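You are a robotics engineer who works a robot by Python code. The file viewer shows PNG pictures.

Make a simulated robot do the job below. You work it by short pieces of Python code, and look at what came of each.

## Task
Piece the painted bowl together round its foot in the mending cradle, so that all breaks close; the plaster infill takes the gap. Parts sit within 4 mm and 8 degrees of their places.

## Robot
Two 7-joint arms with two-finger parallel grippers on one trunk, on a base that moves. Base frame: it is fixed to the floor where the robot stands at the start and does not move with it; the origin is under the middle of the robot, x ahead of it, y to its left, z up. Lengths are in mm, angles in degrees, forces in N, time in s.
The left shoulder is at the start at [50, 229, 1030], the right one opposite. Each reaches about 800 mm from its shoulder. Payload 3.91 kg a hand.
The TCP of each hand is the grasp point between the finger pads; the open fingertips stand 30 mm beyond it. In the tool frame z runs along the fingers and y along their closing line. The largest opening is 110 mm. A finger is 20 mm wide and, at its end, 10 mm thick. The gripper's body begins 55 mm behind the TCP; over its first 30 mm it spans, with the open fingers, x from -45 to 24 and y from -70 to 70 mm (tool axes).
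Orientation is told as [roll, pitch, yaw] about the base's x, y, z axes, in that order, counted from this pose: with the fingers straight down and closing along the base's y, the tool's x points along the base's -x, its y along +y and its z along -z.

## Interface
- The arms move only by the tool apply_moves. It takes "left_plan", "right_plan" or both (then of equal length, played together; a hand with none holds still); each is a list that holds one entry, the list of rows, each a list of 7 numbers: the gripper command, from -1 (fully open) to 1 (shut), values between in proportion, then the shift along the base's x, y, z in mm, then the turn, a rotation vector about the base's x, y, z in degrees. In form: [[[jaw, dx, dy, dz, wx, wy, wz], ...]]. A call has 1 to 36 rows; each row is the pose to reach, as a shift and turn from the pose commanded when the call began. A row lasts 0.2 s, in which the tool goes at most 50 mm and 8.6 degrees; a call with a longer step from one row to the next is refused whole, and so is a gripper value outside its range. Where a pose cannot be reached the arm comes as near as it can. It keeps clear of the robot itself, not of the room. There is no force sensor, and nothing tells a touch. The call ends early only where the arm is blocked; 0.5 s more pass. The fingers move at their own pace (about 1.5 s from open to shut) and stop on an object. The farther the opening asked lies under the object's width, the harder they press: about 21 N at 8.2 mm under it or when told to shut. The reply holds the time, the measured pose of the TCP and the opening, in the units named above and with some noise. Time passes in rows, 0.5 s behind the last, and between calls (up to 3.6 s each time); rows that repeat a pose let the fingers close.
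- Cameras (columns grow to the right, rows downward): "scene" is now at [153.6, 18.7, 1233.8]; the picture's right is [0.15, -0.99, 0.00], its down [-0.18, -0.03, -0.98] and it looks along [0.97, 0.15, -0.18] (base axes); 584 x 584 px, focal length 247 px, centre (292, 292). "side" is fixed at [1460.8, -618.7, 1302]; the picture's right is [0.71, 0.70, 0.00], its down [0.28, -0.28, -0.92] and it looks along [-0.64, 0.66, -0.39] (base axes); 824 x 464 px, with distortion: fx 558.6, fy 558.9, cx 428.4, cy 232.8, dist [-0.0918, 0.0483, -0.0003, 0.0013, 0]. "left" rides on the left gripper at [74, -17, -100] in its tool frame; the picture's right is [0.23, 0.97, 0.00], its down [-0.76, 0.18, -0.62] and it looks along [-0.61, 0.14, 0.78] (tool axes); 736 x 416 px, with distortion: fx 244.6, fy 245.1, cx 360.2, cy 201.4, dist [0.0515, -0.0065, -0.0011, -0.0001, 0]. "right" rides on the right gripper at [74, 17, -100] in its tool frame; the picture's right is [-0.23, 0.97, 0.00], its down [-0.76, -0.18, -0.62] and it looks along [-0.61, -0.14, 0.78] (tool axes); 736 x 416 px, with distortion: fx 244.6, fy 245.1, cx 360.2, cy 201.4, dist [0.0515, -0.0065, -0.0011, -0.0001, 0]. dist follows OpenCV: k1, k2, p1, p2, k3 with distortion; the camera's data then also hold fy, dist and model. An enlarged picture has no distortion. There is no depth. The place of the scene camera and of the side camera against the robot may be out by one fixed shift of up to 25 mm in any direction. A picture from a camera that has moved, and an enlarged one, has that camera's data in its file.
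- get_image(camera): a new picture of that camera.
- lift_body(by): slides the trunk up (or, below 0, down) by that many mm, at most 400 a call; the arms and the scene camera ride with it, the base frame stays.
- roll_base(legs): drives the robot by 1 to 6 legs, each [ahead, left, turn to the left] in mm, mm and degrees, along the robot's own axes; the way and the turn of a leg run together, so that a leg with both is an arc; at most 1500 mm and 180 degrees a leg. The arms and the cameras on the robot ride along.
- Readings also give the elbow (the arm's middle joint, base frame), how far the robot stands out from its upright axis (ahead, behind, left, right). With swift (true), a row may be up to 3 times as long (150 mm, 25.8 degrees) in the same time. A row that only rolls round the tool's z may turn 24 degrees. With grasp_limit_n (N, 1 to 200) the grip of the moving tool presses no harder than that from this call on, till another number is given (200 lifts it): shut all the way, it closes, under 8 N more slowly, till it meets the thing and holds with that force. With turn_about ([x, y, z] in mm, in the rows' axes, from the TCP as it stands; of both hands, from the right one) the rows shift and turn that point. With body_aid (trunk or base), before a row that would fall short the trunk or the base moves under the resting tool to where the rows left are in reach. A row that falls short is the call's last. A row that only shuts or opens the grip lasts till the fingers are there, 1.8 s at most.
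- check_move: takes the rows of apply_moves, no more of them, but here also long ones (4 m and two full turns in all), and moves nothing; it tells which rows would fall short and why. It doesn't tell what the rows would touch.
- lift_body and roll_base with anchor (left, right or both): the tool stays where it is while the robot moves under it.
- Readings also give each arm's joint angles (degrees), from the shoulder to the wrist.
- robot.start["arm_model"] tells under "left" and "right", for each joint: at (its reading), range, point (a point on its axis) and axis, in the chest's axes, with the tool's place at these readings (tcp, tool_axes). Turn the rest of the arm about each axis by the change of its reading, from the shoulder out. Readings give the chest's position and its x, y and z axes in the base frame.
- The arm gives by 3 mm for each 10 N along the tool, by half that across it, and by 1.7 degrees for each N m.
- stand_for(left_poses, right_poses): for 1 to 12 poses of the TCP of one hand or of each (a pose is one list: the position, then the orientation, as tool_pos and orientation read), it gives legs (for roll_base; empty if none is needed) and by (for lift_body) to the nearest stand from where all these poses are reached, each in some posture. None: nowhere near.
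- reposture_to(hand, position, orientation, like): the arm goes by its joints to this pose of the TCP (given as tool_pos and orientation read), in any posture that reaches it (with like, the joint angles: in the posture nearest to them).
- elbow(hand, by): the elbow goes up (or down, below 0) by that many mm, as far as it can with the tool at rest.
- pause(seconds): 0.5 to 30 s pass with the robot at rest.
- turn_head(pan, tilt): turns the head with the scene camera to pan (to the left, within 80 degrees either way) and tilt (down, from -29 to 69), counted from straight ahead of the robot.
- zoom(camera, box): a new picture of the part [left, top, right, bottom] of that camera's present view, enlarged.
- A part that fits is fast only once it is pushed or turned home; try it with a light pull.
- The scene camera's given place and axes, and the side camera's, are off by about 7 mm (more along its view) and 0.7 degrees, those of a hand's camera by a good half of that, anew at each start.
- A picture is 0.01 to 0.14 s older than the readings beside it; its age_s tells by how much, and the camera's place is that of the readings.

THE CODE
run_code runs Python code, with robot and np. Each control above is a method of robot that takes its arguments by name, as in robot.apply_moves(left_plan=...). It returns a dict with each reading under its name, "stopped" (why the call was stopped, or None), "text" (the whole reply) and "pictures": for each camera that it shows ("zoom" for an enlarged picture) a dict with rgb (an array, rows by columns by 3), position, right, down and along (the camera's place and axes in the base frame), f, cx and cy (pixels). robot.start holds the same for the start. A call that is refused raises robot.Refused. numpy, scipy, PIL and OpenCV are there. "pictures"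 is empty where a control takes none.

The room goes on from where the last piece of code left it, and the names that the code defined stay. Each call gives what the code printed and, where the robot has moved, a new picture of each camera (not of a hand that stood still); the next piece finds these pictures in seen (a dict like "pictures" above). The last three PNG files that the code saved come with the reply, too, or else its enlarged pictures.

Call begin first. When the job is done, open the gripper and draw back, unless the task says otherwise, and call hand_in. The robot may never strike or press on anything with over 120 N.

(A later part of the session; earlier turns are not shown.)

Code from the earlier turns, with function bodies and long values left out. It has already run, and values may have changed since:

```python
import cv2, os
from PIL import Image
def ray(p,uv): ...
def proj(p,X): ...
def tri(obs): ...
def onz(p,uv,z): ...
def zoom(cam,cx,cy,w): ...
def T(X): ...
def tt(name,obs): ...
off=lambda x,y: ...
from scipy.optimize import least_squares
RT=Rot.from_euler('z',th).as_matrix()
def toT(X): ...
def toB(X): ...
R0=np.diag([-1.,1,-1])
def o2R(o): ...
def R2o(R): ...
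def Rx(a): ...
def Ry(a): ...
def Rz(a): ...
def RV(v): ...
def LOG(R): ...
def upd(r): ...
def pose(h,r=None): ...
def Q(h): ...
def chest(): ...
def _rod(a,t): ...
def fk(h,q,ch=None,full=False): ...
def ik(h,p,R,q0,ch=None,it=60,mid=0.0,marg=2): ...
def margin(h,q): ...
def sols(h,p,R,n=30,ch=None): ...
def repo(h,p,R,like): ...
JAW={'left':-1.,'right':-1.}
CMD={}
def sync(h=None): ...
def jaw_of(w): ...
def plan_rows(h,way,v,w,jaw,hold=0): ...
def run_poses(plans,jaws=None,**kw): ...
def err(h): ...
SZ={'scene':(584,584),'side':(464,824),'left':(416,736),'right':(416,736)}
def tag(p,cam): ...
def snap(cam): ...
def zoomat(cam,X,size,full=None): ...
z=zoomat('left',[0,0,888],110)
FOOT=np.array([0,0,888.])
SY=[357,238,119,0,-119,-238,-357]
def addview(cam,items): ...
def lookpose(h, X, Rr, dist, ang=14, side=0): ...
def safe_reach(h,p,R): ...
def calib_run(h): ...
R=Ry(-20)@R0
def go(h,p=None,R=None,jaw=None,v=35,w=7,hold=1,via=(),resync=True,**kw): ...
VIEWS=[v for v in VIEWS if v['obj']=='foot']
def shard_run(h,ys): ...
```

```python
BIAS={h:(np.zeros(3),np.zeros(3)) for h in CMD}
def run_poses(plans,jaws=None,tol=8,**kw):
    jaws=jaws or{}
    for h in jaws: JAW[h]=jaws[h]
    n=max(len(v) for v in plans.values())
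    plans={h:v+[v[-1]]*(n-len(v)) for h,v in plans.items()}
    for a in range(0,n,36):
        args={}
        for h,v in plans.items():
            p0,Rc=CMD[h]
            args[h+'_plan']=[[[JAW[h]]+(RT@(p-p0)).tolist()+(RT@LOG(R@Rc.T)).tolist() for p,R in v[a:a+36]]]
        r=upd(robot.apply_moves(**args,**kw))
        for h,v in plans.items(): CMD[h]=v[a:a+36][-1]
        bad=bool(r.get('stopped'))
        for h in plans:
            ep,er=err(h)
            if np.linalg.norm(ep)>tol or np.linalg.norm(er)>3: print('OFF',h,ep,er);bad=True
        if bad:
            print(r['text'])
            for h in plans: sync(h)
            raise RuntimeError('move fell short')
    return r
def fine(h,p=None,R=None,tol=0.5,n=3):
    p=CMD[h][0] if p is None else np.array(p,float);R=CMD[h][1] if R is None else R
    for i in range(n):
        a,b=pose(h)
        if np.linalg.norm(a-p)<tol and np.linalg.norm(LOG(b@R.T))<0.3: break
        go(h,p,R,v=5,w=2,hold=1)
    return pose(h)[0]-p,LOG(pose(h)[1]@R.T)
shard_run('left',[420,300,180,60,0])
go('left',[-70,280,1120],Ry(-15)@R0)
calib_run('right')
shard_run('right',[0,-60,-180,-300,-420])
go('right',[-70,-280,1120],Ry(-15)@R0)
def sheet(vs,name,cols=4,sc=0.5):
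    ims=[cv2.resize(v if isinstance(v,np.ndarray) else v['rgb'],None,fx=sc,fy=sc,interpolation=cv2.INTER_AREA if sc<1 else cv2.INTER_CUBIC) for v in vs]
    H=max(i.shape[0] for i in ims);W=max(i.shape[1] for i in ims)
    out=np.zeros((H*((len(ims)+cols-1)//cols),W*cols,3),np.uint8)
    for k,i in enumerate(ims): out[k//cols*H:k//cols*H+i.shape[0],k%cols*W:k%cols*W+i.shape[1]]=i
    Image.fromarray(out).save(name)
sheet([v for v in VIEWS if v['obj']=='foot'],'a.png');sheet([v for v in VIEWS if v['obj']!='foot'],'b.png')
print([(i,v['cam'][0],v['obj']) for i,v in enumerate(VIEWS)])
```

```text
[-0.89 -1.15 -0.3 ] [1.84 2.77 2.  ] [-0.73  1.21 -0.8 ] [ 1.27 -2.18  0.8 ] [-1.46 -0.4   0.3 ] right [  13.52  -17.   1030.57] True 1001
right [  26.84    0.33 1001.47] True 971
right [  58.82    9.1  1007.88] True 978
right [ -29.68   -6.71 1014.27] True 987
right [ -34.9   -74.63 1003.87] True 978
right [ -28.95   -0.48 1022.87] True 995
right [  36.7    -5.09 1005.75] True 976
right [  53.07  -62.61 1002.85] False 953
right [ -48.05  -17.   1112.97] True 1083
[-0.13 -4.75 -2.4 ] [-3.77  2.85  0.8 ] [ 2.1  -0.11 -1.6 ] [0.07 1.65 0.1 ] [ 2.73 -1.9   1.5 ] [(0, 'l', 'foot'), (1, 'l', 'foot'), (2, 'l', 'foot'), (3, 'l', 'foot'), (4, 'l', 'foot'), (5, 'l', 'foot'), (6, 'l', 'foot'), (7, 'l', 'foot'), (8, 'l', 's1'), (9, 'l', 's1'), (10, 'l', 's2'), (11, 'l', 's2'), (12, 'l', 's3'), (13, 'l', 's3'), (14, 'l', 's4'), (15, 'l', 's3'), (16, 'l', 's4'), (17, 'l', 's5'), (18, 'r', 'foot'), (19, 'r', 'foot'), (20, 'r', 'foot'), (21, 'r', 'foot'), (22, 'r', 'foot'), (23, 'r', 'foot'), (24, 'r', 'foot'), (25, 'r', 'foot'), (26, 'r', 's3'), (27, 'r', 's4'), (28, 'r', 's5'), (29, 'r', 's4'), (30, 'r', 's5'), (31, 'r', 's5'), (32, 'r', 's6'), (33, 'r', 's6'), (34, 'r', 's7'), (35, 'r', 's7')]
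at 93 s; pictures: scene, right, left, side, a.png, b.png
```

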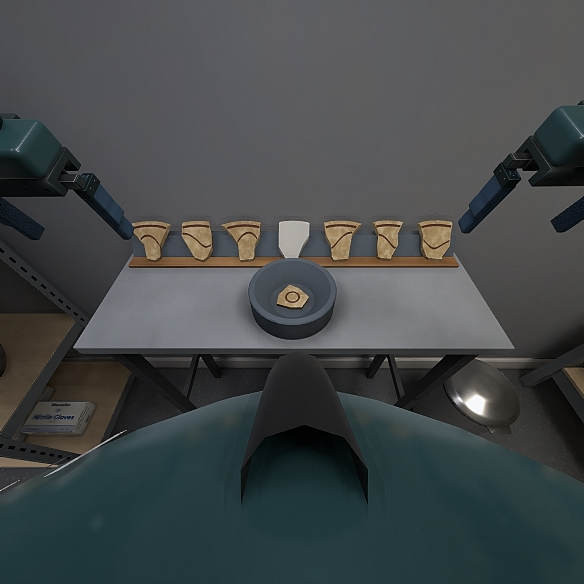

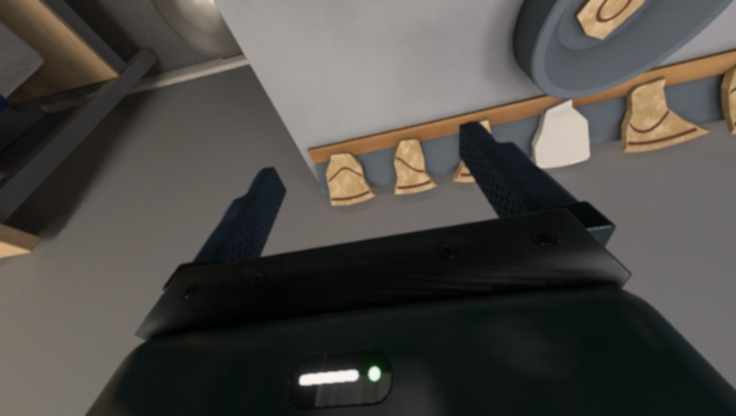

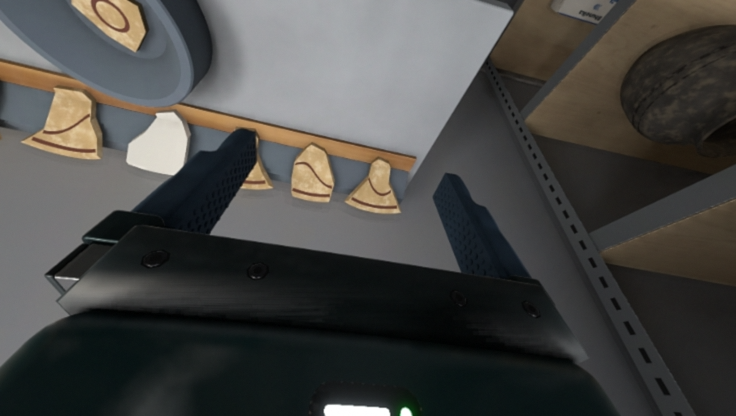

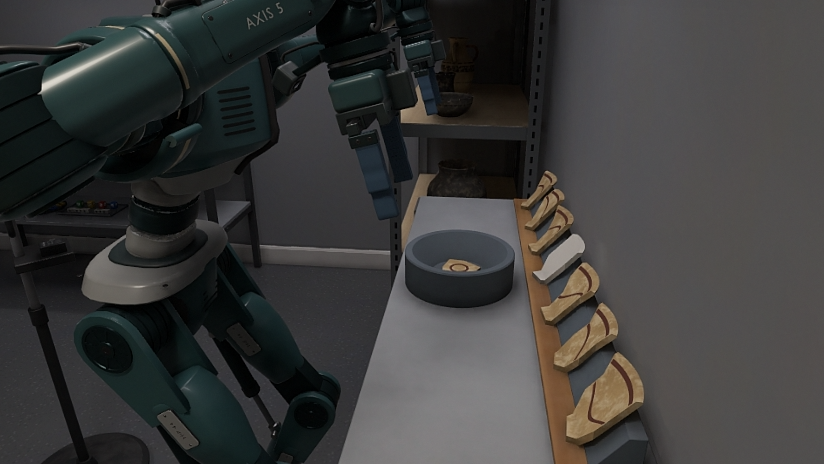

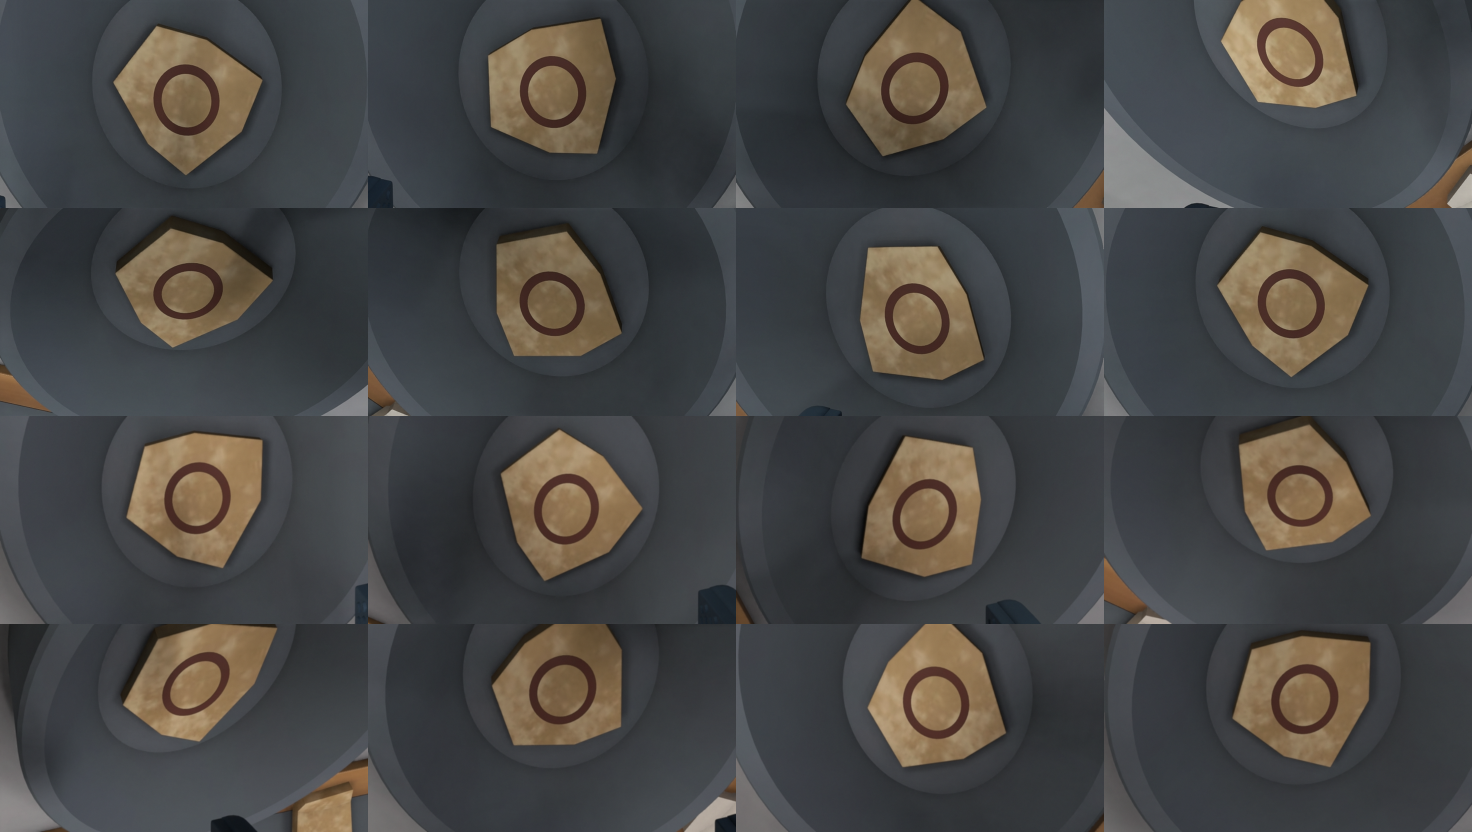

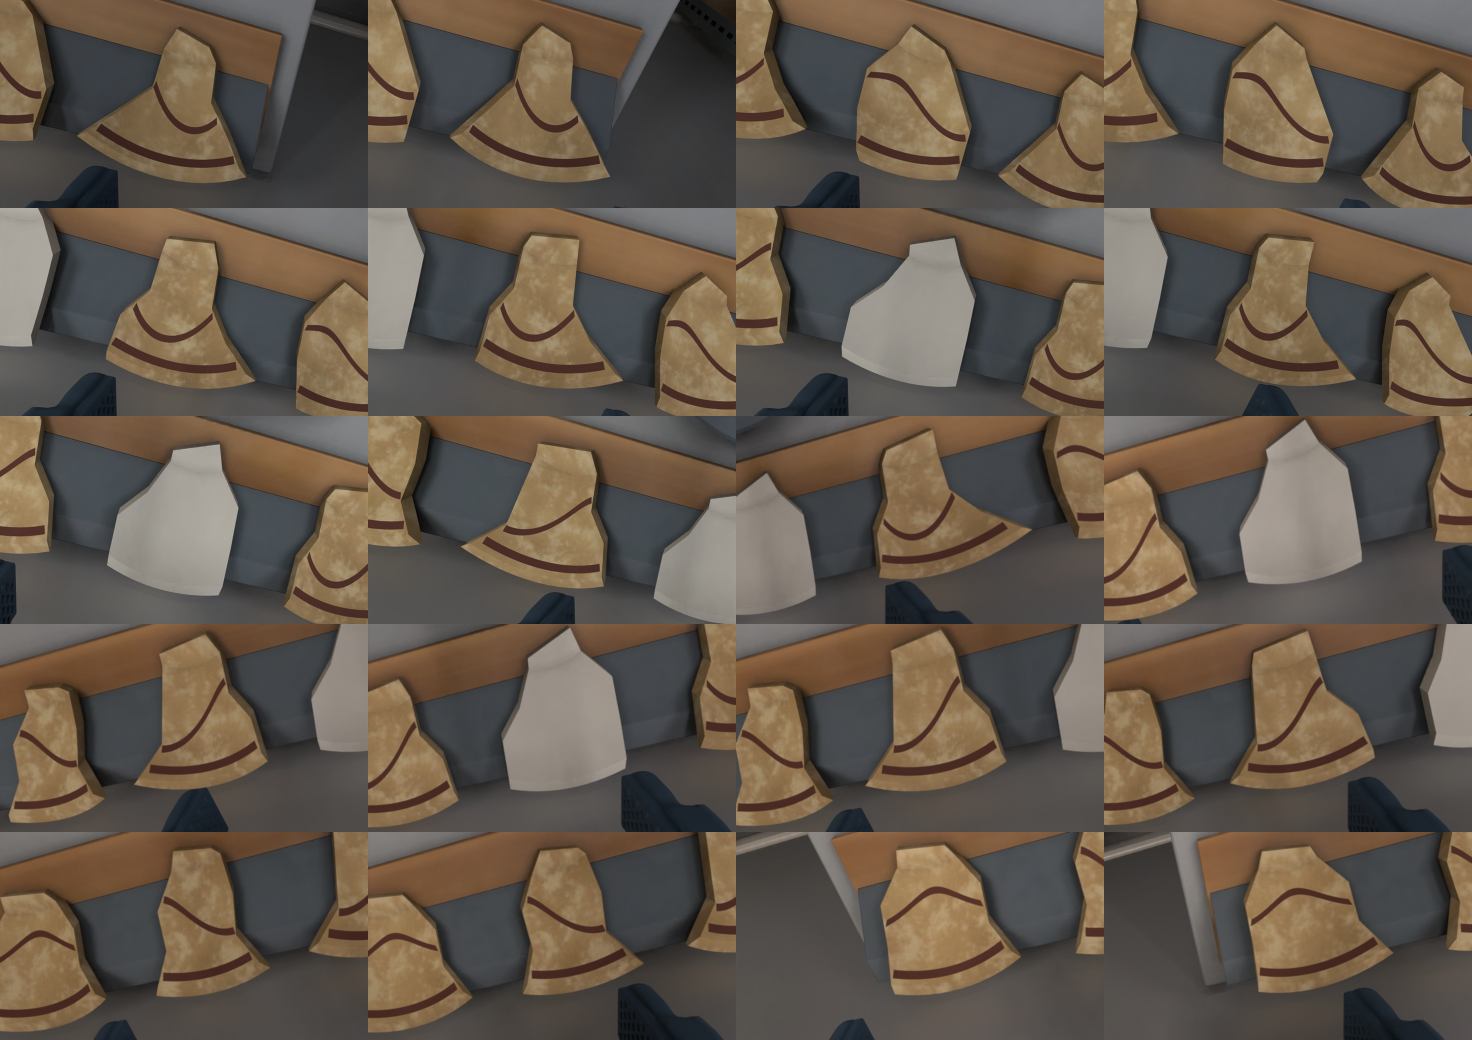

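```python
addview('scene',[('foot',FOOT,150)]+[('s%d'%(i+1),[160,SY[i],910],150) for i in range(7)])
addview('side',[('foot',FOOT,150)]+[('s%d'%(i+1),[160,SY[i],910],110) for i in range(7)])
from scipy import ndimage as ndi
CAL={c:np.zeros(6) for c in SZ}
def campose(v,cal=None):
    if 'fix' in v: return v['fix']
    c=(cal or CAL)[v['cam']]
    return v['t']+v['R']@c[:3], v['R']@RV(c[3:])
def P2(v,X,cal=None):
    t,R=campose(v,cal);c=(np.asarray(X,float).reshape(-1,3)-t)@R
    x=c[:,0]/c[:,2];y=c[:,1]/c[:,2]
    if v.get('dist') is not None:
        k1,k2,p1,p2,k3=v['dist'];r2=x*x+y*y;s=1+k1*r2+k2*r2*r2+k3*r2**3
        x,y=x*s+2*p1*x*y+p2*(r2+2*x*x),y*s+p1*(r2+2*y*y)+2*p2*x*y
        return np.stack([x*v['f']+v['cx'],y*v['fy']+v['cy']],1)-0.5
    return np.stack([x*v['f']+v['cx'],y*v['f']+v['cy']],1)-0.5   # array index coordinates
def BP(v,uv,z,cal=None):
    t,R=campose(v,cal);uv=np.asarray(uv,float).reshape(-1,2)+0.5
    d=np.c_[(uv-[v['cx'],v['cy']])/v['f'],np.ones(len(uv))]@R.T
    return t+d*((z-t[2])/d[:,2])[:,None]
def ringmask(v):
    im=v['rgb'].astype(float);r,g,b=im[...,0],im[...,1],im[...,2]
    return (r>1.32*g)&(b>0.78*g)&(r>35)&(r<130)
FV=[v for v in VIEWS if v['obj']=='foot' and v['cam']!='side']
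for v in FV:
    m=ndi.binary_opening(ringmask(v),iterations=1);lab,n=ndi.label(m)
    c0=P2(v,FOOT)[0]
    best=None
    for k in range(1,n+1):
        mk=lab==k
        if mk.sum()<300: continue
        f=ndi.binary_fill_holes(mk)
        if f.sum()>1.5*mk.sum(): best=f
    if best is None: print('none',v['cam']);continue
    cs,_=cv2.findContours(best.astype(np.uint8),cv2.RETR_EXTERNAL,cv2.CHAIN_APPROX_NONE)
    v['ring']=cs[0][::4,0].astype(float)
    X=BP(v,v['ring'],888);print(v['cam'],(X.max(0)+X.min(0))/2,(X.max(0)-X.min(0))/2)
def unpack(x):
    return {'left':x[0:6],'right':x[6:12],'scene':x[12:18],'side':np.zeros(6)}
def res(x):
    cal=unpack(x);out=[]
    for v in FV:
        if 'ring' not in v: continue
        X=BP(v,v['ring'],x[20],cal);out.append((np.linalg.norm(X[:,:2]-x[18:20],axis=1)-x[21])/np.sqrt(len(X))/0.15)
    out+= [x[0:3]/4,x[3:6]/0.4,x[6:9]/4,x[9:12]/0.4,x[12:15]/12,x[15:18]/0.7]
    return np.concatenate(out)
s=least_squares(res,np.r_[np.zeros(18),0,0,888,14]);print(s.x,s.cost)
CAL.update(unpack(s.x));FC=s.x[18:21].copy()
for v in FV:
    if 'ring' in v: X=BP(v,v['ring'],FC[2]);print(v['cam'],(X.max(0)+X.min(0))/2-FC,(X.max(0)-X.min(0))/2)
```

```text
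left [ -0.52   1.29 888.  ] [14.74 14.8   0.  ]
left [ -2.82   2.33 888.  ] [14.58 14.62  0.  ]
left [ -4.92   3.5  888.  ] [14.63 14.62  0.  ]
left [ -3.63  10.45 888.  ] [14.57 14.51  0.  ]
left [ -8.9   -2.66 888.  ] [14.56 14.55  0.  ]
left [ -1.55  -1.19 888.  ] [14.6  14.69  0.  ]
left [  3.31   3.26 888.  ] [14.7  14.72  0.  ]
left [ -2.71   1.11 888.  ] [15.03 14.9   0.  ]
right [ -6.37   7.24 888.  ] [14.35 14.37  0.  ]
right [ -5.48   4.26 888.  ] [14.33 14.29  0.  ]
right [ -1.35  -0.07 888.  ] [14.45 14.4   0.  ]
right [-11.47  -1.98 888.  ] [14.04 14.04  0.  ]
right [-13.8    2.48 888.  ] [13.93 14.02  0.  ]
right [ -7.51  13.91 888.  ] [14.22 14.22  0.  ]
right [  1.98  12.13 888.  ] [14.21 14.25  0.  ]
right [ -9.57   9.5  888.  ] [14.44 14.54  0.  ]
scene [  2.75   1.57 888.  ] [14.99 15.2   0.  ]
[  4.68  -3.41   2.62   0.06   0.04  -0.19  -2.04  -0.22  -1.62  -0.85  -0.13  -0.28  -2.23   9.34   0.89  -0.23  -0.14   0.06   0.41   5.07 872.6   15.41] 95.54491575087475
left [-0.5   0.25  0.  ] [15.41 15.48  0.  ]
left [-0.41  0.12  0.  ] [15.32 15.38  0.  ]
left [ 0.49 -0.74  0.  ] [15.37 15.35  0.  ]
left [0.84 0.47 0.  ] [15.41 15.35  0.  ]
left [-0.44 -0.29  0.  ] [15.47 15.45  0.  ]
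left [0.36 0.29 0.  ] [15.37 15.45  0.  ]
left [ 1.04 -0.6   0.  ] [15.45 15.46  0.  ]
left [-0.08 -0.01  0.  ] [15.54 15.42  0.  ]
right [-0.81 -1.1   0.  ] [15.43 15.4   0.  ]
right [0.07 0.45 0.  ] [15.51 15.45  0.  ]
right [-0.43  0.29  0.  ] [15.54 15.56  0.  ]
right [0.06 0.45 0.  ] [15.5  15.45  0.  ]
right [ 0.38 -0.1   0.  ] [15.53 15.4   0.  ]
right [-0.87  0.1   0.  ] [15.46 15.49  0.  ]
right [0.33 0.14 0.  ] [15.31 15.4   0.  ]
right [0.12 0.34 0.  ] [15.37 15.39  0.  ]
scene [ 0.06 -0.02  0.  ] [15.21 15.47  0.  ]
at 93 s; pictures: 181_zoom.png, 182_zoom.png, 183_zoom.png
```

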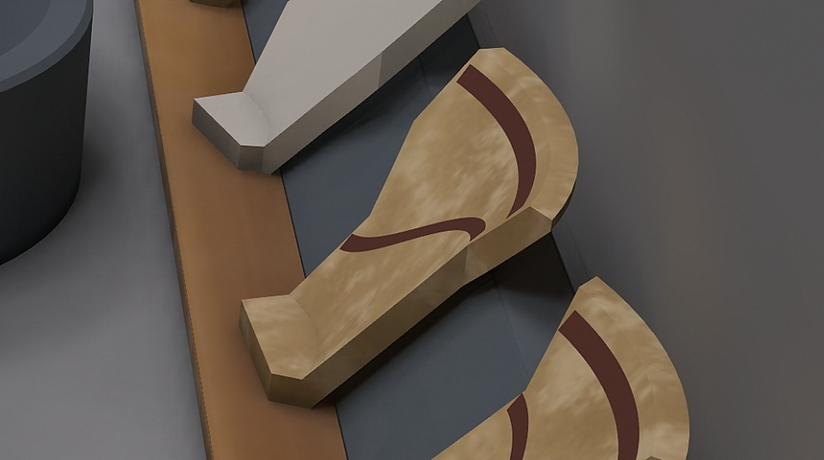

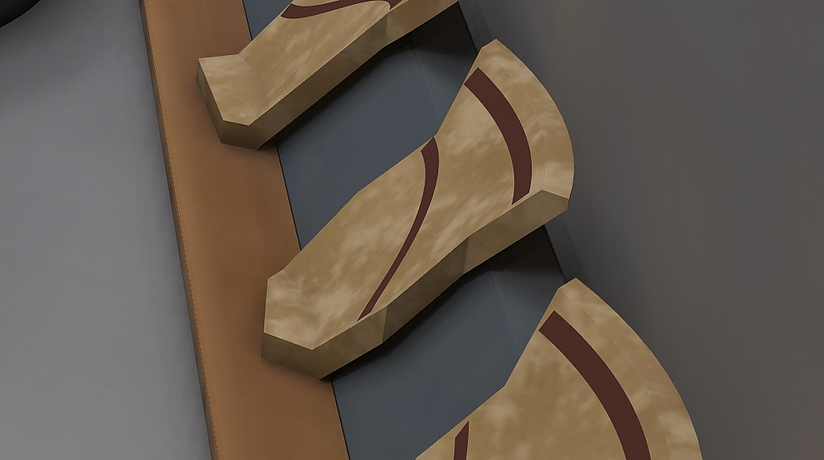

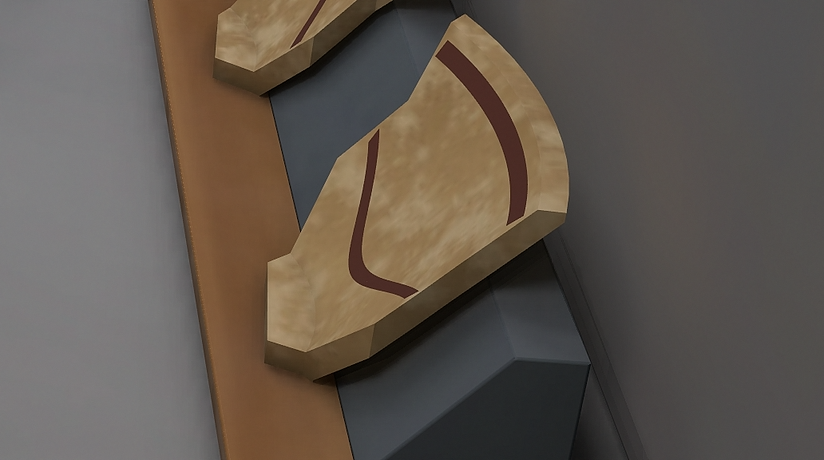

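```python
def sample(v,X):
    uv=P2(v,X.reshape(-1,3)).reshape(X.shape[:-1]+(2,)).astype(np.float32)
    return cv2.remap(v['rgb'],uv[...,0],uv[...,1],cv2.INTER_LINEAR)
def planview(v,c,zf,x0,x1,y0,y1,s=6):
    # picture: up = +x, left = +y
    xs=np.arange(x1,x0,-1/s);ys=np.arange(y1,y0,-1/s);Xg,Yg=np.meshgrid(xs,ys,indexing='ij')
    return sample(v,np.stack([Xg+c[0],Yg+c[1],c[2]+zf(np.hypot(Xg,Yg))],-1))
im=planview(VIEWS[0],FC,lambda r:0*r,-50,50,-50,50,8);Image.fromarray(im).save('a.png')
# bands
SV={i:[v for v in VIEWS if v['obj']=='s%d'%i] for i in range(1,8)}
for i in(1,2,3,5,6,7):
    for v in SV[i]:
        v.pop('band',None)
        if v['cam']=='side': continue
        m=ndi.binary_opening(ringmask(v),iterations=1);lab,n=ndi.label(m)
        c0=P2(v,[183,SY[i-1]+5,920])[0];best=None;bd=1e9
        for k in range(1,n+1):
            yy,xx=np.nonzero(lab==k)
            if len(xx)<500: continue
            d=np.hypot(xx.mean()-c0[0],yy.mean()-c0[1])
            if d<bd: bd=d;best=np.c_[xx,yy]
        v['band']=best[::7].astype(float)
    obs=[]
    print(i,[ (v['cam'][0],BP(v,v['band'].mean(0),920)[0].round(1)) for v in SV[i] if 'band' in v])
ids=(1,2,3,5,6,7)
def res(x):
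    cal=dict(CAL);cal['scene']=x[14:20];out=[]
    for k,i in enumerate(ids):
        for v in SV[i]:
            if 'band' not in v: continue
            X=BP(v,v['band'],x[12],cal);out.append((np.linalg.norm(X[:,:2]-x[2*k:2*k+2],axis=1)-x[13])/np.sqrt(len(X))/0.3)
    v=FV[-1];X=BP(v,v['ring'],FC[2],cal);out.append((np.linalg.norm(X[:,:2]-FC[:2],axis=1)-15.4)/np.sqrt(len(X))/0.15)
    out+=[x[14:17]/12,x[17:20]/0.7]
    return np.concatenate(out)
x0=np.r_[np.array([[95,SY[i-1]+5] for i in ids]).ravel(),920,90,CAL['scene']]
s=least_squares(res,x0);print(s.x,s.cost)
```

```text
1 [('l', array([189.3, 353.4, 920. ])), ('l', array([188.3, 356.6, 920. ])), ('s', array([188.9, 361. , 920. ]))]
2 [('l', array([189. , 239.7, 920. ])), ('l', array([190.1, 241.6, 920. ])), ('s', array([190.2, 246.9, 920. ]))]
3 [('l', array([187.9, 121.5, 920. ])), ('l', array([186.8, 125.2, 920. ])), ('l', array([186.2, 126.8, 920. ])), ('r', array([184.7, 130.3, 920. ])), ('s', array([189.3, 128.3, 920. ]))]
5 [('l', array([ 184.5, -118.3,  920. ])), ('r', array([ 187.2, -117.5,  920. ])), ('r', array([ 186.7, -116.6,  920. ])), ('r', array([ 184.2, -113.1,  920. ])), ('s', array([ 189.9, -116.6,  920. ]))]
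6 [('r', array([ 186.2, -233. ,  920. ])), ('r', array([ 184.5, -228.2,  920. ])), ('s', array([ 191.2, -235.1,  920. ]))]
7 [('r', array([ 184.4, -347.1,  920. ])), ('r', array([ 182.1, -343.9,  920. ])), ('s', array([ 190.3, -354.5,  920. ]))]
[ 103.33  357.64  102.33  239.66  100.56  121.37   99.21 -115.15   97.9  -233.11   96.86 -350.84  922.3    87.89   -3.91    5.01    1.06   -0.68    0.06
    0.45] 447.4404804583715
at 93 s; pictures: a.png
```

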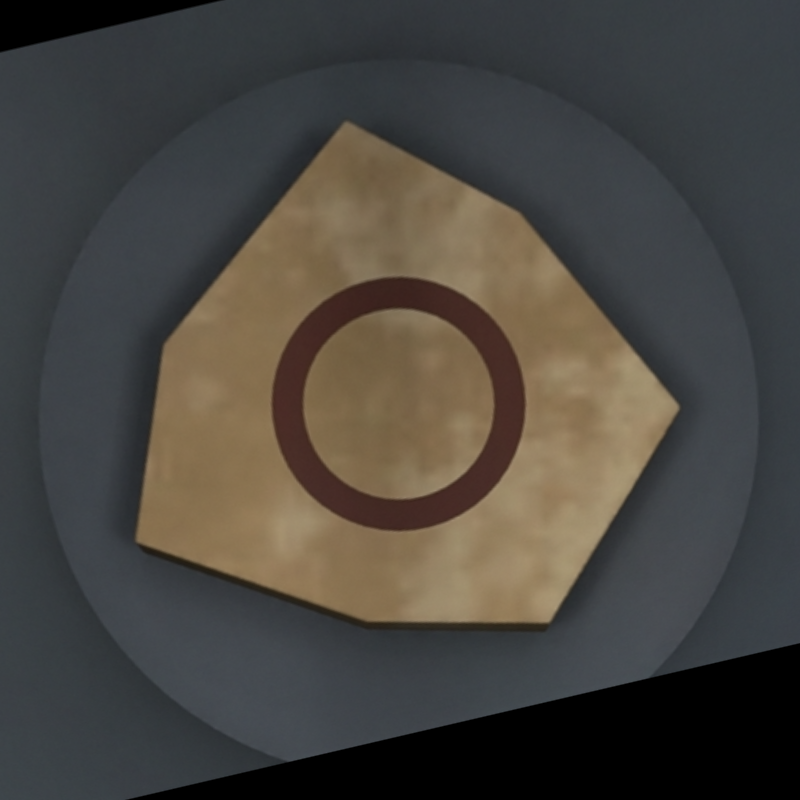

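```python
CAL['scene']=s.x[14:20].copy()
AX={i:np.r_[s.x[2*k:2*k+2],865.5] for k,i in enumerate(ids)};AX[4]=(AX[3]+AX[5])/2
zf=lambda r:np.clip((r-41)*56.8/47,0,65)
def grid(im,x1,y1,s,step=10):
    im=im.copy();H,W=im.shape[:2]
    for a in range(0,H,step*s):
        ov=im.copy();cv2.line(ov,(0,a),(W,a),(0,255,255),1);im=cv2.addWeighted(ov,.25,im,.75,0);cv2.putText(im,'%d'%(x1-a/s),(0,a+4),0,.4,(255,255,0))
    for a in range(0,W,step*s):
        ov=im.copy();cv2.line(ov,(a,0),(a,H),(0,255,255),1);im=cv2.addWeighted(ov,.25,im,.75,0);cv2.putText(im,'%d'%(y1-a/s),(a-8,H-4),0,.4,(255,255,0))
    return im
def pv(i,v): return grid(planview(v,AX[i],zf,15,110,-60,60,6),110,60,6)
def bestv(i):
    c=[v for v in SV[i] if v['cam'] in('left','right')];return min(c,key=lambda v:abs(v['t'][1]-AX[i][1]))
def scv(i): return [v for v in SV[i] if v['cam']=='scene'][0]
sheet([pv(i,bestv(i)) for i in(1,2,3,4)],'a.png',2,1)
sheet([pv(i,bestv(i)) for i in(5,6,7)]+[pv(5,scv(5))],'b.png',2,1)
```

```text
at 93 s; pictures: a.png, b.png
```

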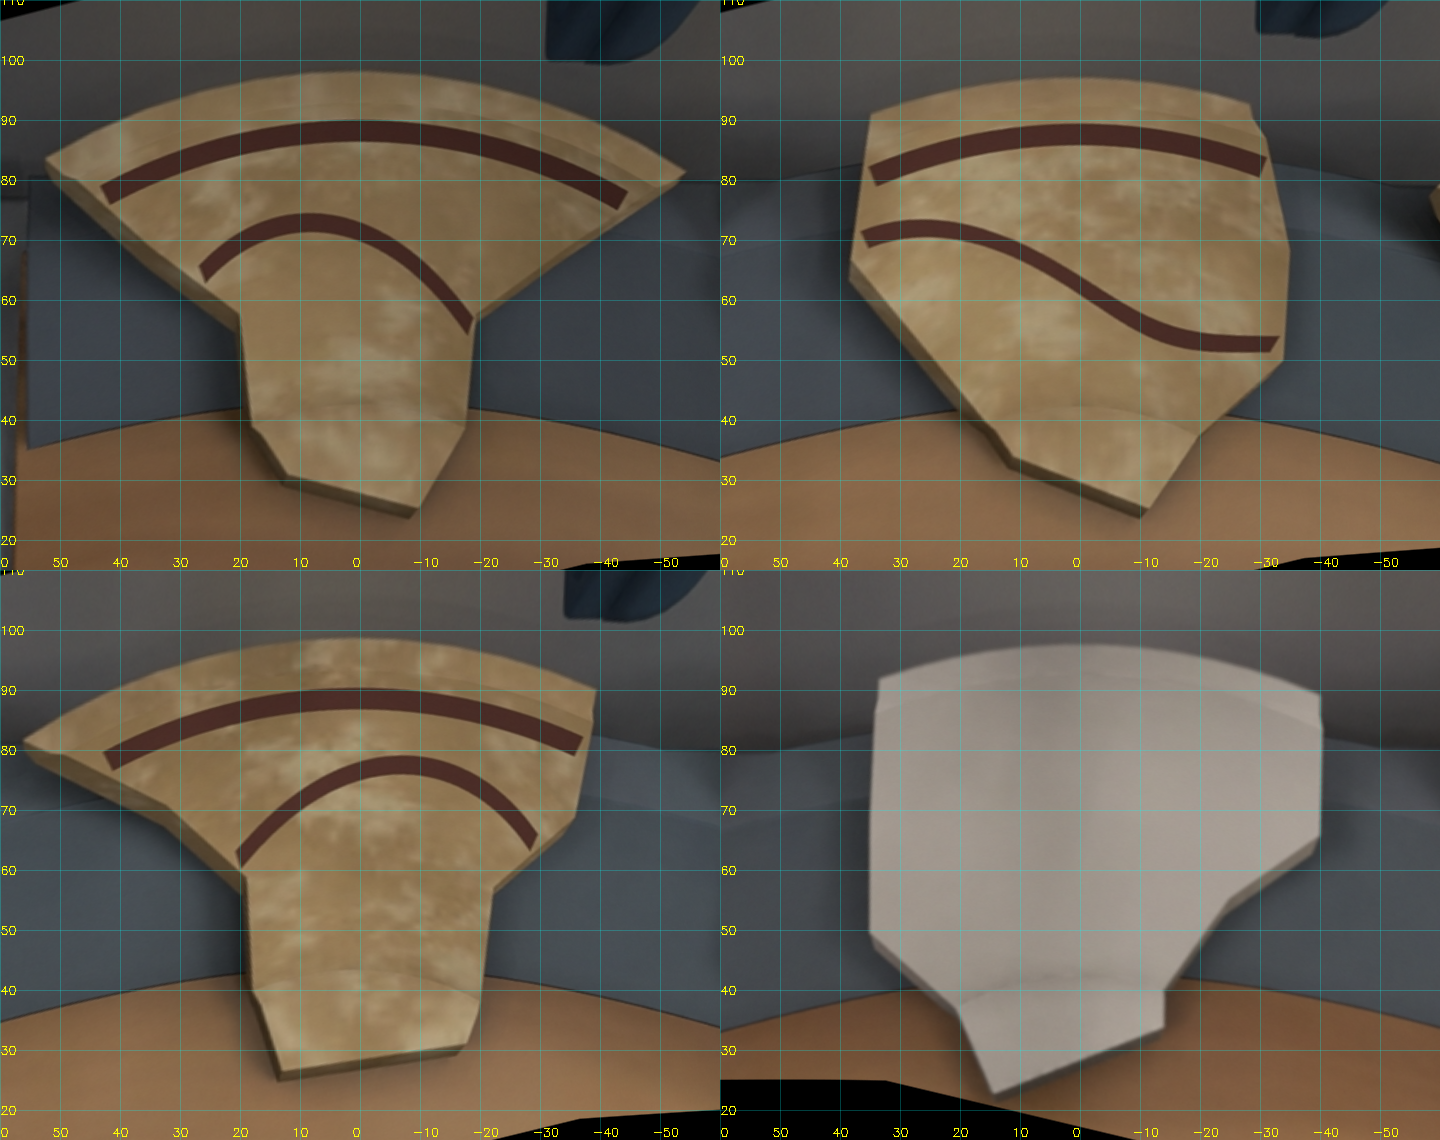

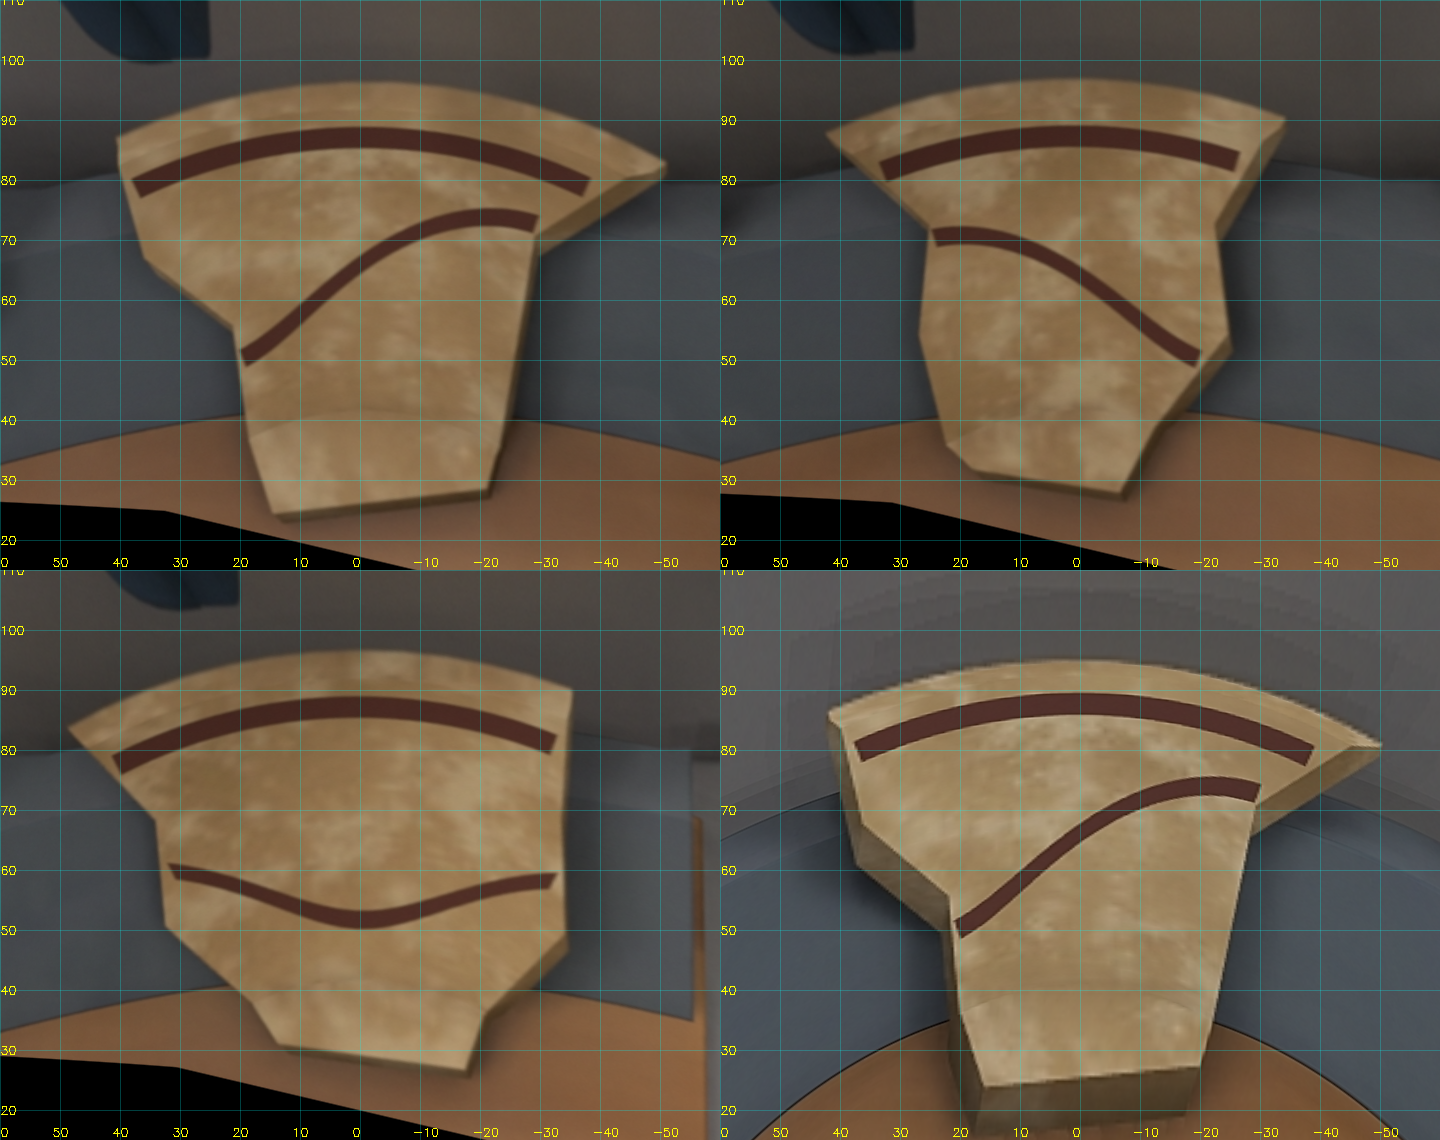

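```python
V0={1:([(31,12.3),(39,18),(57.5,20),(69,36.5),(84,52.5)],[(25.3,-9.7),(38.5,-17.5),(57.3,-19.2),(69,-36),(81.5,-54.3)]),
2:([(34,11.5),(39,15.5),(53,28),(66,38.3),(91,35)],[(25.3,-11.7),(37.5,-20),(50,-34),(69,-35),(93,-28.3)]),
3:([(26.5,13),(39.5,17.5),(58.5,19),(71,32.3),(82,56)],[(31.2,-17.7),(38.5,-20),(57,-22),(69,-35.8),(90,-39.2)]),
4:([(22.8,14.5),(37,20.2),(49.5,35),(69,35),(92,33.3)],[(34,-14),(40,-14),(55,-24.5),(66,-40),(89,-40)]),
5:([(24.5,14.5),(37.5,18.5),(55.5,21.2),(67,36),(87,40.5)],[(28.5,-21.5),(35.5,-23),(54,-26),(70.5,-29),(83,-51)]),
6:([(31.7,17.5),(35.7,22.3),(54,27),(72.5,25),(88,42.3)],[(27.7,-7.5),(40,-13.5),(53.5,-25),(72.5,-22.5),(90.5,-34)]),
7:([(31,13.5),(38,18),(50.5,32.5),(68.5,34),(83.7,48.5)],[(26.7,-18),(36,-20.5),(48.5,-34.5),(68.5,-33.5),(90,-35.3)])}
# shape: toe radii (L,R), angles L(5), angles R(5); kink radii are common
SH={}
for i,(L,R_) in V0.items():
    L=np.array(L);R_=np.array(R_)
    SH[i]=np.r_[np.hypot(*L[0]),np.hypot(*R_[0]),np.degrees(np.arctan2(L[:,1],L[:,0])),np.degrees(np.arctan2(R_[:,1],R_[:,0]))]
PN=['r1','r2','r3','H','e','t','r4','k1','k2','k3','b1','b2']
PR=np.array([42,93,100,62.5,3,7,45.5,42.5,60,77,86.2,89.7])
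def ztop(r,pr): return np.clip((r-pr[0])*pr[3]/(pr[1]-pr[0]),0,pr[3])
def zbot(r,pr): return -pr[5]+np.maximum(r-pr[6],0)*(pr[3]-pr[4]+pr[5])/(pr[2]-pr[6])
def pol(r,a): a=np.radians(a);return np.stack([r*np.cos(a),r*np.sin(a)],-1)
def verts(sh,pr):
    return pol(np.r_[sh[0],pr[7:10],pr[2]],sh[2:7]),pol(np.r_[sh[1],pr[7:10],pr[2]],sh[7:12])
def outline(sh,pr,n=12):
    L,R_=verts(sh,pr);return np.vstack([R_,pol(np.full(n,pr[2]),np.linspace(sh[11],sh[6],n+2)[1:-1]),L[::-1]])
NS=[3,7,7,9]
def edgepts(sh,pr,paint=True,d=0.0):
    L,R_=verts(sh,pr);P=[];K=[]
    segs=[(R_[0],L[0],8)]+[(A[k],A[k+1],NS[k]) for A in(L,R_) for k in range(4)]
    xy=np.vstack([a+(b-a)*((np.arange(n)+1.0)/(n+1)+d)[:,None] for a,b,n in segs]);r=np.hypot(*xy.T)
    P+=[np.c_[xy,ztop(r,pr)],np.c_[xy,zbot(r,pr)]];K+=[0]*len(xy)+[1]*len(xy)
    u=np.linspace(.04,.96,18)+d*.2;a=sh[11]+(sh[6]-sh[11])*u
    P+=[np.c_[pol(pr[2]+0*a,a),pr[3]+0*a],np.c_[pol(pr[2]+0*a,a),pr[3]-pr[4]+0*a]];K+=[2]*18+[3]*18
    if paint:
        a0=max(sh[10],sh[11])+3;a1=min(sh[5],sh[6])-3;a=a0+(a1-a0)*(np.linspace(0,1,12)+d*.2)
        for k in(10,11):
            P.append(np.c_[pol(pr[k]+0*a,a),ztop(pr[k],pr)+0*a]);K+=[4+k-10]*12
    return np.vstack(P),np.array(K)
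from matplotlib.path import Path as MPath
def inside(X,sh,pr,eps=0.15):
    r=np.hypot(X[:,0],X[:,1]);m=(X[:,2]<ztop(r,pr)-eps)&(X[:,2]>zbot(r,pr)+eps)&(r<pr[2])
    out=np.zeros(len(X),bool)
    if m.any(): out[m]=MPath(outline(sh,pr)).contains_points(X[m,:2])
    return out
STEPS=np.r_[np.arange(0.6,12,0.6),np.arange(12,120,2.)]
def visible(P,cam,sh,pr):
    d=cam-P;d/=np.linalg.norm(d,axis=1,keepdims=True)
    X=P[:,None]+d[:,None]*STEPS[None,:,None]
    return ~inside(X.reshape(-1,3),sh,pr).reshape(len(P),-1).any(1)
def prep(v):
    if 'lab' not in v:
        im=cv2.GaussianBlur(v['rgb'].astype(np.float32),(0,0),0.8);l=np.log(im+12)
        v['lab']=np.dstack([l.mean(2),1.5*(l[...,0]-l[...,2]),2*(l[...,0]-l[...,1])]).astype(np.float32)
    return v['lab']
def matches(v,sh,pr,T_,paint,wmm,occl=None,thr=0.02):
    p,R=T_;P,K=edgepts(sh,pr,paint);Pd,_=edgepts(sh,pr,paint,0.02)
    t,_=campose(v);camL=(t-p)@R;vis=visible(P,camL,sh,pr);W=P@R.T+p
    if occl is not None: vis&=~occl(v,W)
    uv=P2(v,W);tg=P2(v,Pd@R.T+p)-uv;ln=np.linalg.norm(tg,axis=1);tg/=ln[:,None]+1e-9;nr=np.c_[-tg[:,1],tg[:,0]]
    _,Rc=campose(v);sc=v['f']/((W-t)@Rc[:,2]);w=wmm*np.median(sc)
    H,Wd=v['rgb'].shape[:2];ok=vis&(uv[:,0]>w+3)&(uv[:,0]<Wd-w-4)&(uv[:,1]>w+3)&(uv[:,1]<H-w-4)
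    # neighbouring parallel model edge limits the search
    lo=np.full(len(P),-w);hi=np.full(len(P),w)
    for ka,kb in((0,1),(2,3),(4,5)):
        ia=np.nonzero(K==ka)[0];ib=np.nonzero(K==kb)[0]
        for a,b in((ia,ib),(ib,ia)):
            if len(a)==0: continue
            dd=((uv[b]-uv[a])*nr[a]).sum(1);both=vis[a]&vis[b]
            if ka<4: ok[a[both&(np.abs(dd)<3.5)]]=False
            if wmm<=2 or ka<4:
                hi[a]=np.where(both&(dd>0),np.minimum(hi[a],np.maximum(dd/2,wmm*0.5*np.median(sc))),hi[a]);lo[a]=np.where(both&(dd<0),np.maximum(lo[a],np.minimum(dd/2,-wmm*0.5*np.median(sc))),lo[a])
    idx=np.nonzero(ok)[0]
    if len(idx)==0: return None
    ss=np.arange(-np.ceil(w)-1,np.ceil(w)+1.01,0.5);lab=prep(v);prof=0
    for o in(-3,-1.5,0,1.5,3):
        g=(uv[idx,None]+nr[idx,None]*ss[None,:,None]+tg[idx,None]*o).astype(np.float32)
        prof=prof+cv2.remap(lab,g[...,0],g[...,1],cv2.INTER_LINEAR,borderMode=cv2.BORDER_REPLICATE)/5
    gr=np.gradient(prof,0.5,axis=1);G=np.linalg.norm(gr,axis=2)
    # band edges have a known sign
    for k,sg in((4,1),(5,-1)):
        m=K[idx]==k
        if m.any():
            other=np.nonzero(K==9-k)[0][idx[m]-np.nonzero(K==k)[0][0]]
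            into=np.sign(((uv[other]-uv[idx[m]])*nr[idx[m]]).sum(1))
            G[m]*= (gr[m][...,0]*into[:,None]<0)
    Gm=G*((ss[None]>=lo[idx,None])&(ss[None]<=hi[idx,None]))*np.exp(-0.35*(ss[None]/w)**2)
    Gm[:,1:-1]*=(G[:,1:-1]>=G[:,:-2])&(G[:,1:-1]>=G[:,2:]);Gm[:,[0,-1]]=0
    j=np.clip(Gm.argmax(1),1,len(ss)-2);ar=np.arange(len(idx));g0,g1,g2=G[ar,j-1],G[ar,j],G[ar,j+1]
    off=ss[j]+0.5*np.clip(0.5*(g0-g2)/(g0-2*g1+g2-1e-9),-1,1);good=Gm[ar,j]>thr
    idx=idx[good]
    return dict(idx=idx,tgt=uv[idx]+nr[idx]*off[good,None],nr=nr[idx],sc=sc[idx],w=np.clip(g1[good]/0.08,0.3,1),uv=uv,ok=ok,vis=vis)
def overlay(v,items,s=1,m=None):
    im=cv2.resize(v['rgb'],None,fx=s,fy=s,interpolation=cv2.INTER_CUBIC)
    for sh,(p,R) in items:
        for d in(0,0.05,-0.05):
            P,K=edgepts(sh,PR,True,d);vis=visible(P,(campose(v)[0]-p)@R,sh,PR)
            for u in (P2(v,P[vis]@R.T+p)+.5)*s-.5:
                if np.abs(u).max()<5000: cv2.circle(im,(int(round(u[0])),int(round(u[1]))),1,(0,255,255),-1)
    return im
POSE={i:(AX[i].copy(),np.eye(3)) for i in AX}
# rough side-camera offset from the triangulated toe of sherd 7
v=[v for v in SV[7] if v['cam']=='side'][0];L,R_=verts(SH[7],PR)
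X=np.array([np.r_[R_[0],0],np.r_[L[0],0],np.r_[R_[4],PR[3]],np.r_[L[4],PR[3]]])+AX[7];uv=np.array([(265,342),(267,262),(567,213),(464,14)])
vf=[v for v in VIEWS if v['cam']=='side' and v['obj']=='foot'][0]
def res(x):
    cal=dict(CAL);cal['side']=x
    return np.r_[(P2(v,X,cal)-uv).ravel()/3,x[:3]/15,x[3:]/0.7]
s=least_squares(res,np.zeros(6));print(s.x,s.fun);CAL['side']=s.x
sheet([overlay(v,[(SH[i],POSE[i])]) for i in(1,3,5,7) for v in SV[i] if v['cam']=='side'],'a.png',2,1)
```

```text
Traceback (most recent call last):
  File "code20", line 36, in <module>
    from matplotlib.path import Path as MPath
ModuleNotFoundError: No module named 'matplotlib'
at 93 s; pictures: none, as the robot has not moved
```

```python
def pip(poly,X):
    a=poly;b=np.roll(poly,-1,0);x=X[:,:1];y=X[:,1:2]
    c=((a[:,1]>y)!=(b[:,1]>y))&(x<(b[:,0]-a[:,0])*(y-a[:,1])/(b[:,1]-a[:,1]+1e-12)+a[:,0])
    return c.sum(1)%2==1
def inside(X,sh,pr,eps=0.15):
    r=np.hypot(X[:,0],X[:,1]);m=(X[:,2]<ztop(r,pr)-eps)&(X[:,2]>zbot(r,pr)+eps)&(r<pr[2])
    out=np.zeros(len(X),bool)
    if m.any(): out[m]=pip(outline(sh,pr),X[m,:2])
    return out
STEPS=np.r_[np.arange(0.6,12,0.6),np.arange(12,120,2.)]
def visible(P,cam,sh,pr):
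    d=cam-P;d/=np.linalg.norm(d,axis=1,keepdims=True)
    X=P[:,None]+d[:,None]*STEPS[None,:,None]
    return ~inside(X.reshape(-1,3),sh,pr).reshape(len(P),-1).any(1)
def prep(v):
    if 'lab' not in v:
        im=cv2.GaussianBlur(v['rgb'].astype(np.float32),(0,0),0.8);l=np.log(im+12)
        v['lab']=np.dstack([l.mean(2),1.5*(l[...,0]-l[...,2]),2*(l[...,0]-l[...,1])]).astype(np.float32)
    return v['lab']
def matches(v,sh,pr,T_,paint,wmm,occl=None,thr=0.02):
    p,R=T_;P,K=edgepts(sh,pr,paint);Pd,_=edgepts(sh,pr,paint,0.02)
    t,_=campose(v);camL=(t-p)@R;vis=visible(P,camL,sh,pr);W=P@R.T+p
    if occl is not None: vis&=~occl(v,W)
    uv=P2(v,W);tg=P2(v,Pd@R.T+p)-uv;ln=np.linalg.norm(tg,axis=1);tg/=ln[:,None]+1e-9;nr=np.c_[-tg[:,1],tg[:,0]]
    _,Rc=campose(v);sc=v['f']/((W-t)@Rc[:,2]);w=wmm*np.median(sc)
    H,Wd=v['rgb'].shape[:2];ok=vis&(uv[:,0]>w+3)&(uv[:,0]<Wd-w-4)&(uv[:,1]>w+3)&(uv[:,1]<H-w-4)
    lo=np.full(len(P),-w);hi=np.full(len(P),w)
    for ka,kb in((0,1),(2,3)):
        ia=np.nonzero(K==ka)[0];ib=np.nonzero(K==kb)[0]
        for a,b in((ia,ib),(ib,ia)):
            dd=((uv[b]-uv[a])*nr[a]).sum(1);both=vis[a]&vis[b]
            ok[a[both&(np.abs(dd)<3.5)]]=False
            hi[a]=np.where(both&(dd>0),np.minimum(hi[a],np.maximum(dd/2,w/2)),hi[a]);lo[a]=np.where(both&(dd<0),np.maximum(lo[a],np.minimum(dd/2,-w/2)),lo[a])
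    idx=np.nonzero(ok)[0]
    if len(idx)==0: return None
    ss=np.arange(-np.ceil(w)-1,np.ceil(w)+1.01,0.5);lab=prep(v);prof=0
    for o in(-3,-1.5,0,1.5,3):
        g=(uv[idx,None]+nr[idx,None]*ss[None,:,None]+tg[idx,None]*o).astype(np.float32)
        prof=prof+cv2.remap(lab,g[...,0],g[...,1],cv2.INTER_LINEAR,borderMode=cv2.BORDER_REPLICATE)/5
    gr=np.gradient(prof,0.5,axis=1);G=np.linalg.norm(gr,axis=2)
    for k in(4,5):
        m=K[idx]==k
        if m.any():
            other=np.nonzero(K==9-k)[0][idx[m]-np.nonzero(K==k)[0][0]]
            into=np.sign(((uv[other]-uv[idx[m]])*nr[idx[m]]).sum(1))
            G[m]*= (gr[m][...,0]*into[:,None]<0)&(gr[m][...,2]*into[:,None]>0)
    Gm=G*((ss[None]>=lo[idx,None])&(ss[None]<=hi[idx,None]))*np.exp(-0.35*(ss[None]/w)**2)
    Gm[:,1:-1]*=(G[:,1:-1]>=G[:,:-2])&(G[:,1:-1]>=G[:,2:]);Gm[:,[0,-1]]=0
    j=np.clip(Gm.argmax(1),1,len(ss)-2);ar=np.arange(len(idx));g0,g1,g2=G[ar,j-1],G[ar,j],G[ar,j+1]
    off=ss[j]+0.5*np.clip(0.5*(g0-g2)/(g0-2*g1+g2-1e-9),-1,1);good=Gm[ar,j]>thr
    idx=idx[good]
    if len(idx)==0: return None
    return dict(idx=idx,tgt=uv[idx]+nr[idx]*off[good,None],nr=nr[idx],sc=sc[idx],w=np.clip(g1[good]/0.08,0.3,1),uv=uv,ok=ok,vis=vis)
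def overlay(v,items,s=1,m=None):
    im=cv2.resize(v['rgb'],None,fx=s,fy=s,interpolation=cv2.INTER_CUBIC)
    for sh,(p,R) in items:
        for d in(0,0.05,-0.05):
            P,K=edgepts(sh,PR,True,d);vis=visible(P,(campose(v)[0]-p)@R,sh,PR)
            for u in (P2(v,P[vis]@R.T+p)+.5)*s-.5:
                if np.abs(u).max()<5000: cv2.circle(im,(int(round(u[0])),int(round(u[1]))),1,(0,255,255),-1)
    return im
POSE={i:(AX[i].copy(),np.eye(3)) for i in AX}
v=[v for v in SV[7] if v['cam']=='side'][0];L,R_=verts(SH[7],PR)
X=np.array([np.r_[R_[0],0],np.r_[L[0],0],np.r_[R_[4],PR[3]],np.r_[L[4],PR[3]]])+AX[7];uv=np.array([(265,342),(267,262),(567,213),(464,14)])
def res(x):
    cal=dict(CAL);cal['side']=x
    return np.r_[(P2(v,X,cal)-uv).ravel()/3,x[:3]/15,x[3:]/0.7]
s=least_squares(res,np.zeros(6));print(s.x,s.fun);CAL['side']=s.x
sheet([overlay(v,[(SH[i],POSE[i])]) for i in(1,3,5,7) for v in SV[i] if v['cam']=='side'],'a.png',2,1)
```

```text
[ 1.36 12.88 -1.39  0.35 -0.24  0.28] [ 0.49 -0.56 -0.36 -0.16  0.3   0.93 -0.49 -0.26  0.09  0.86 -0.09  0.49 -0.34  0.39]
at 93 s; pictures: a.png
```

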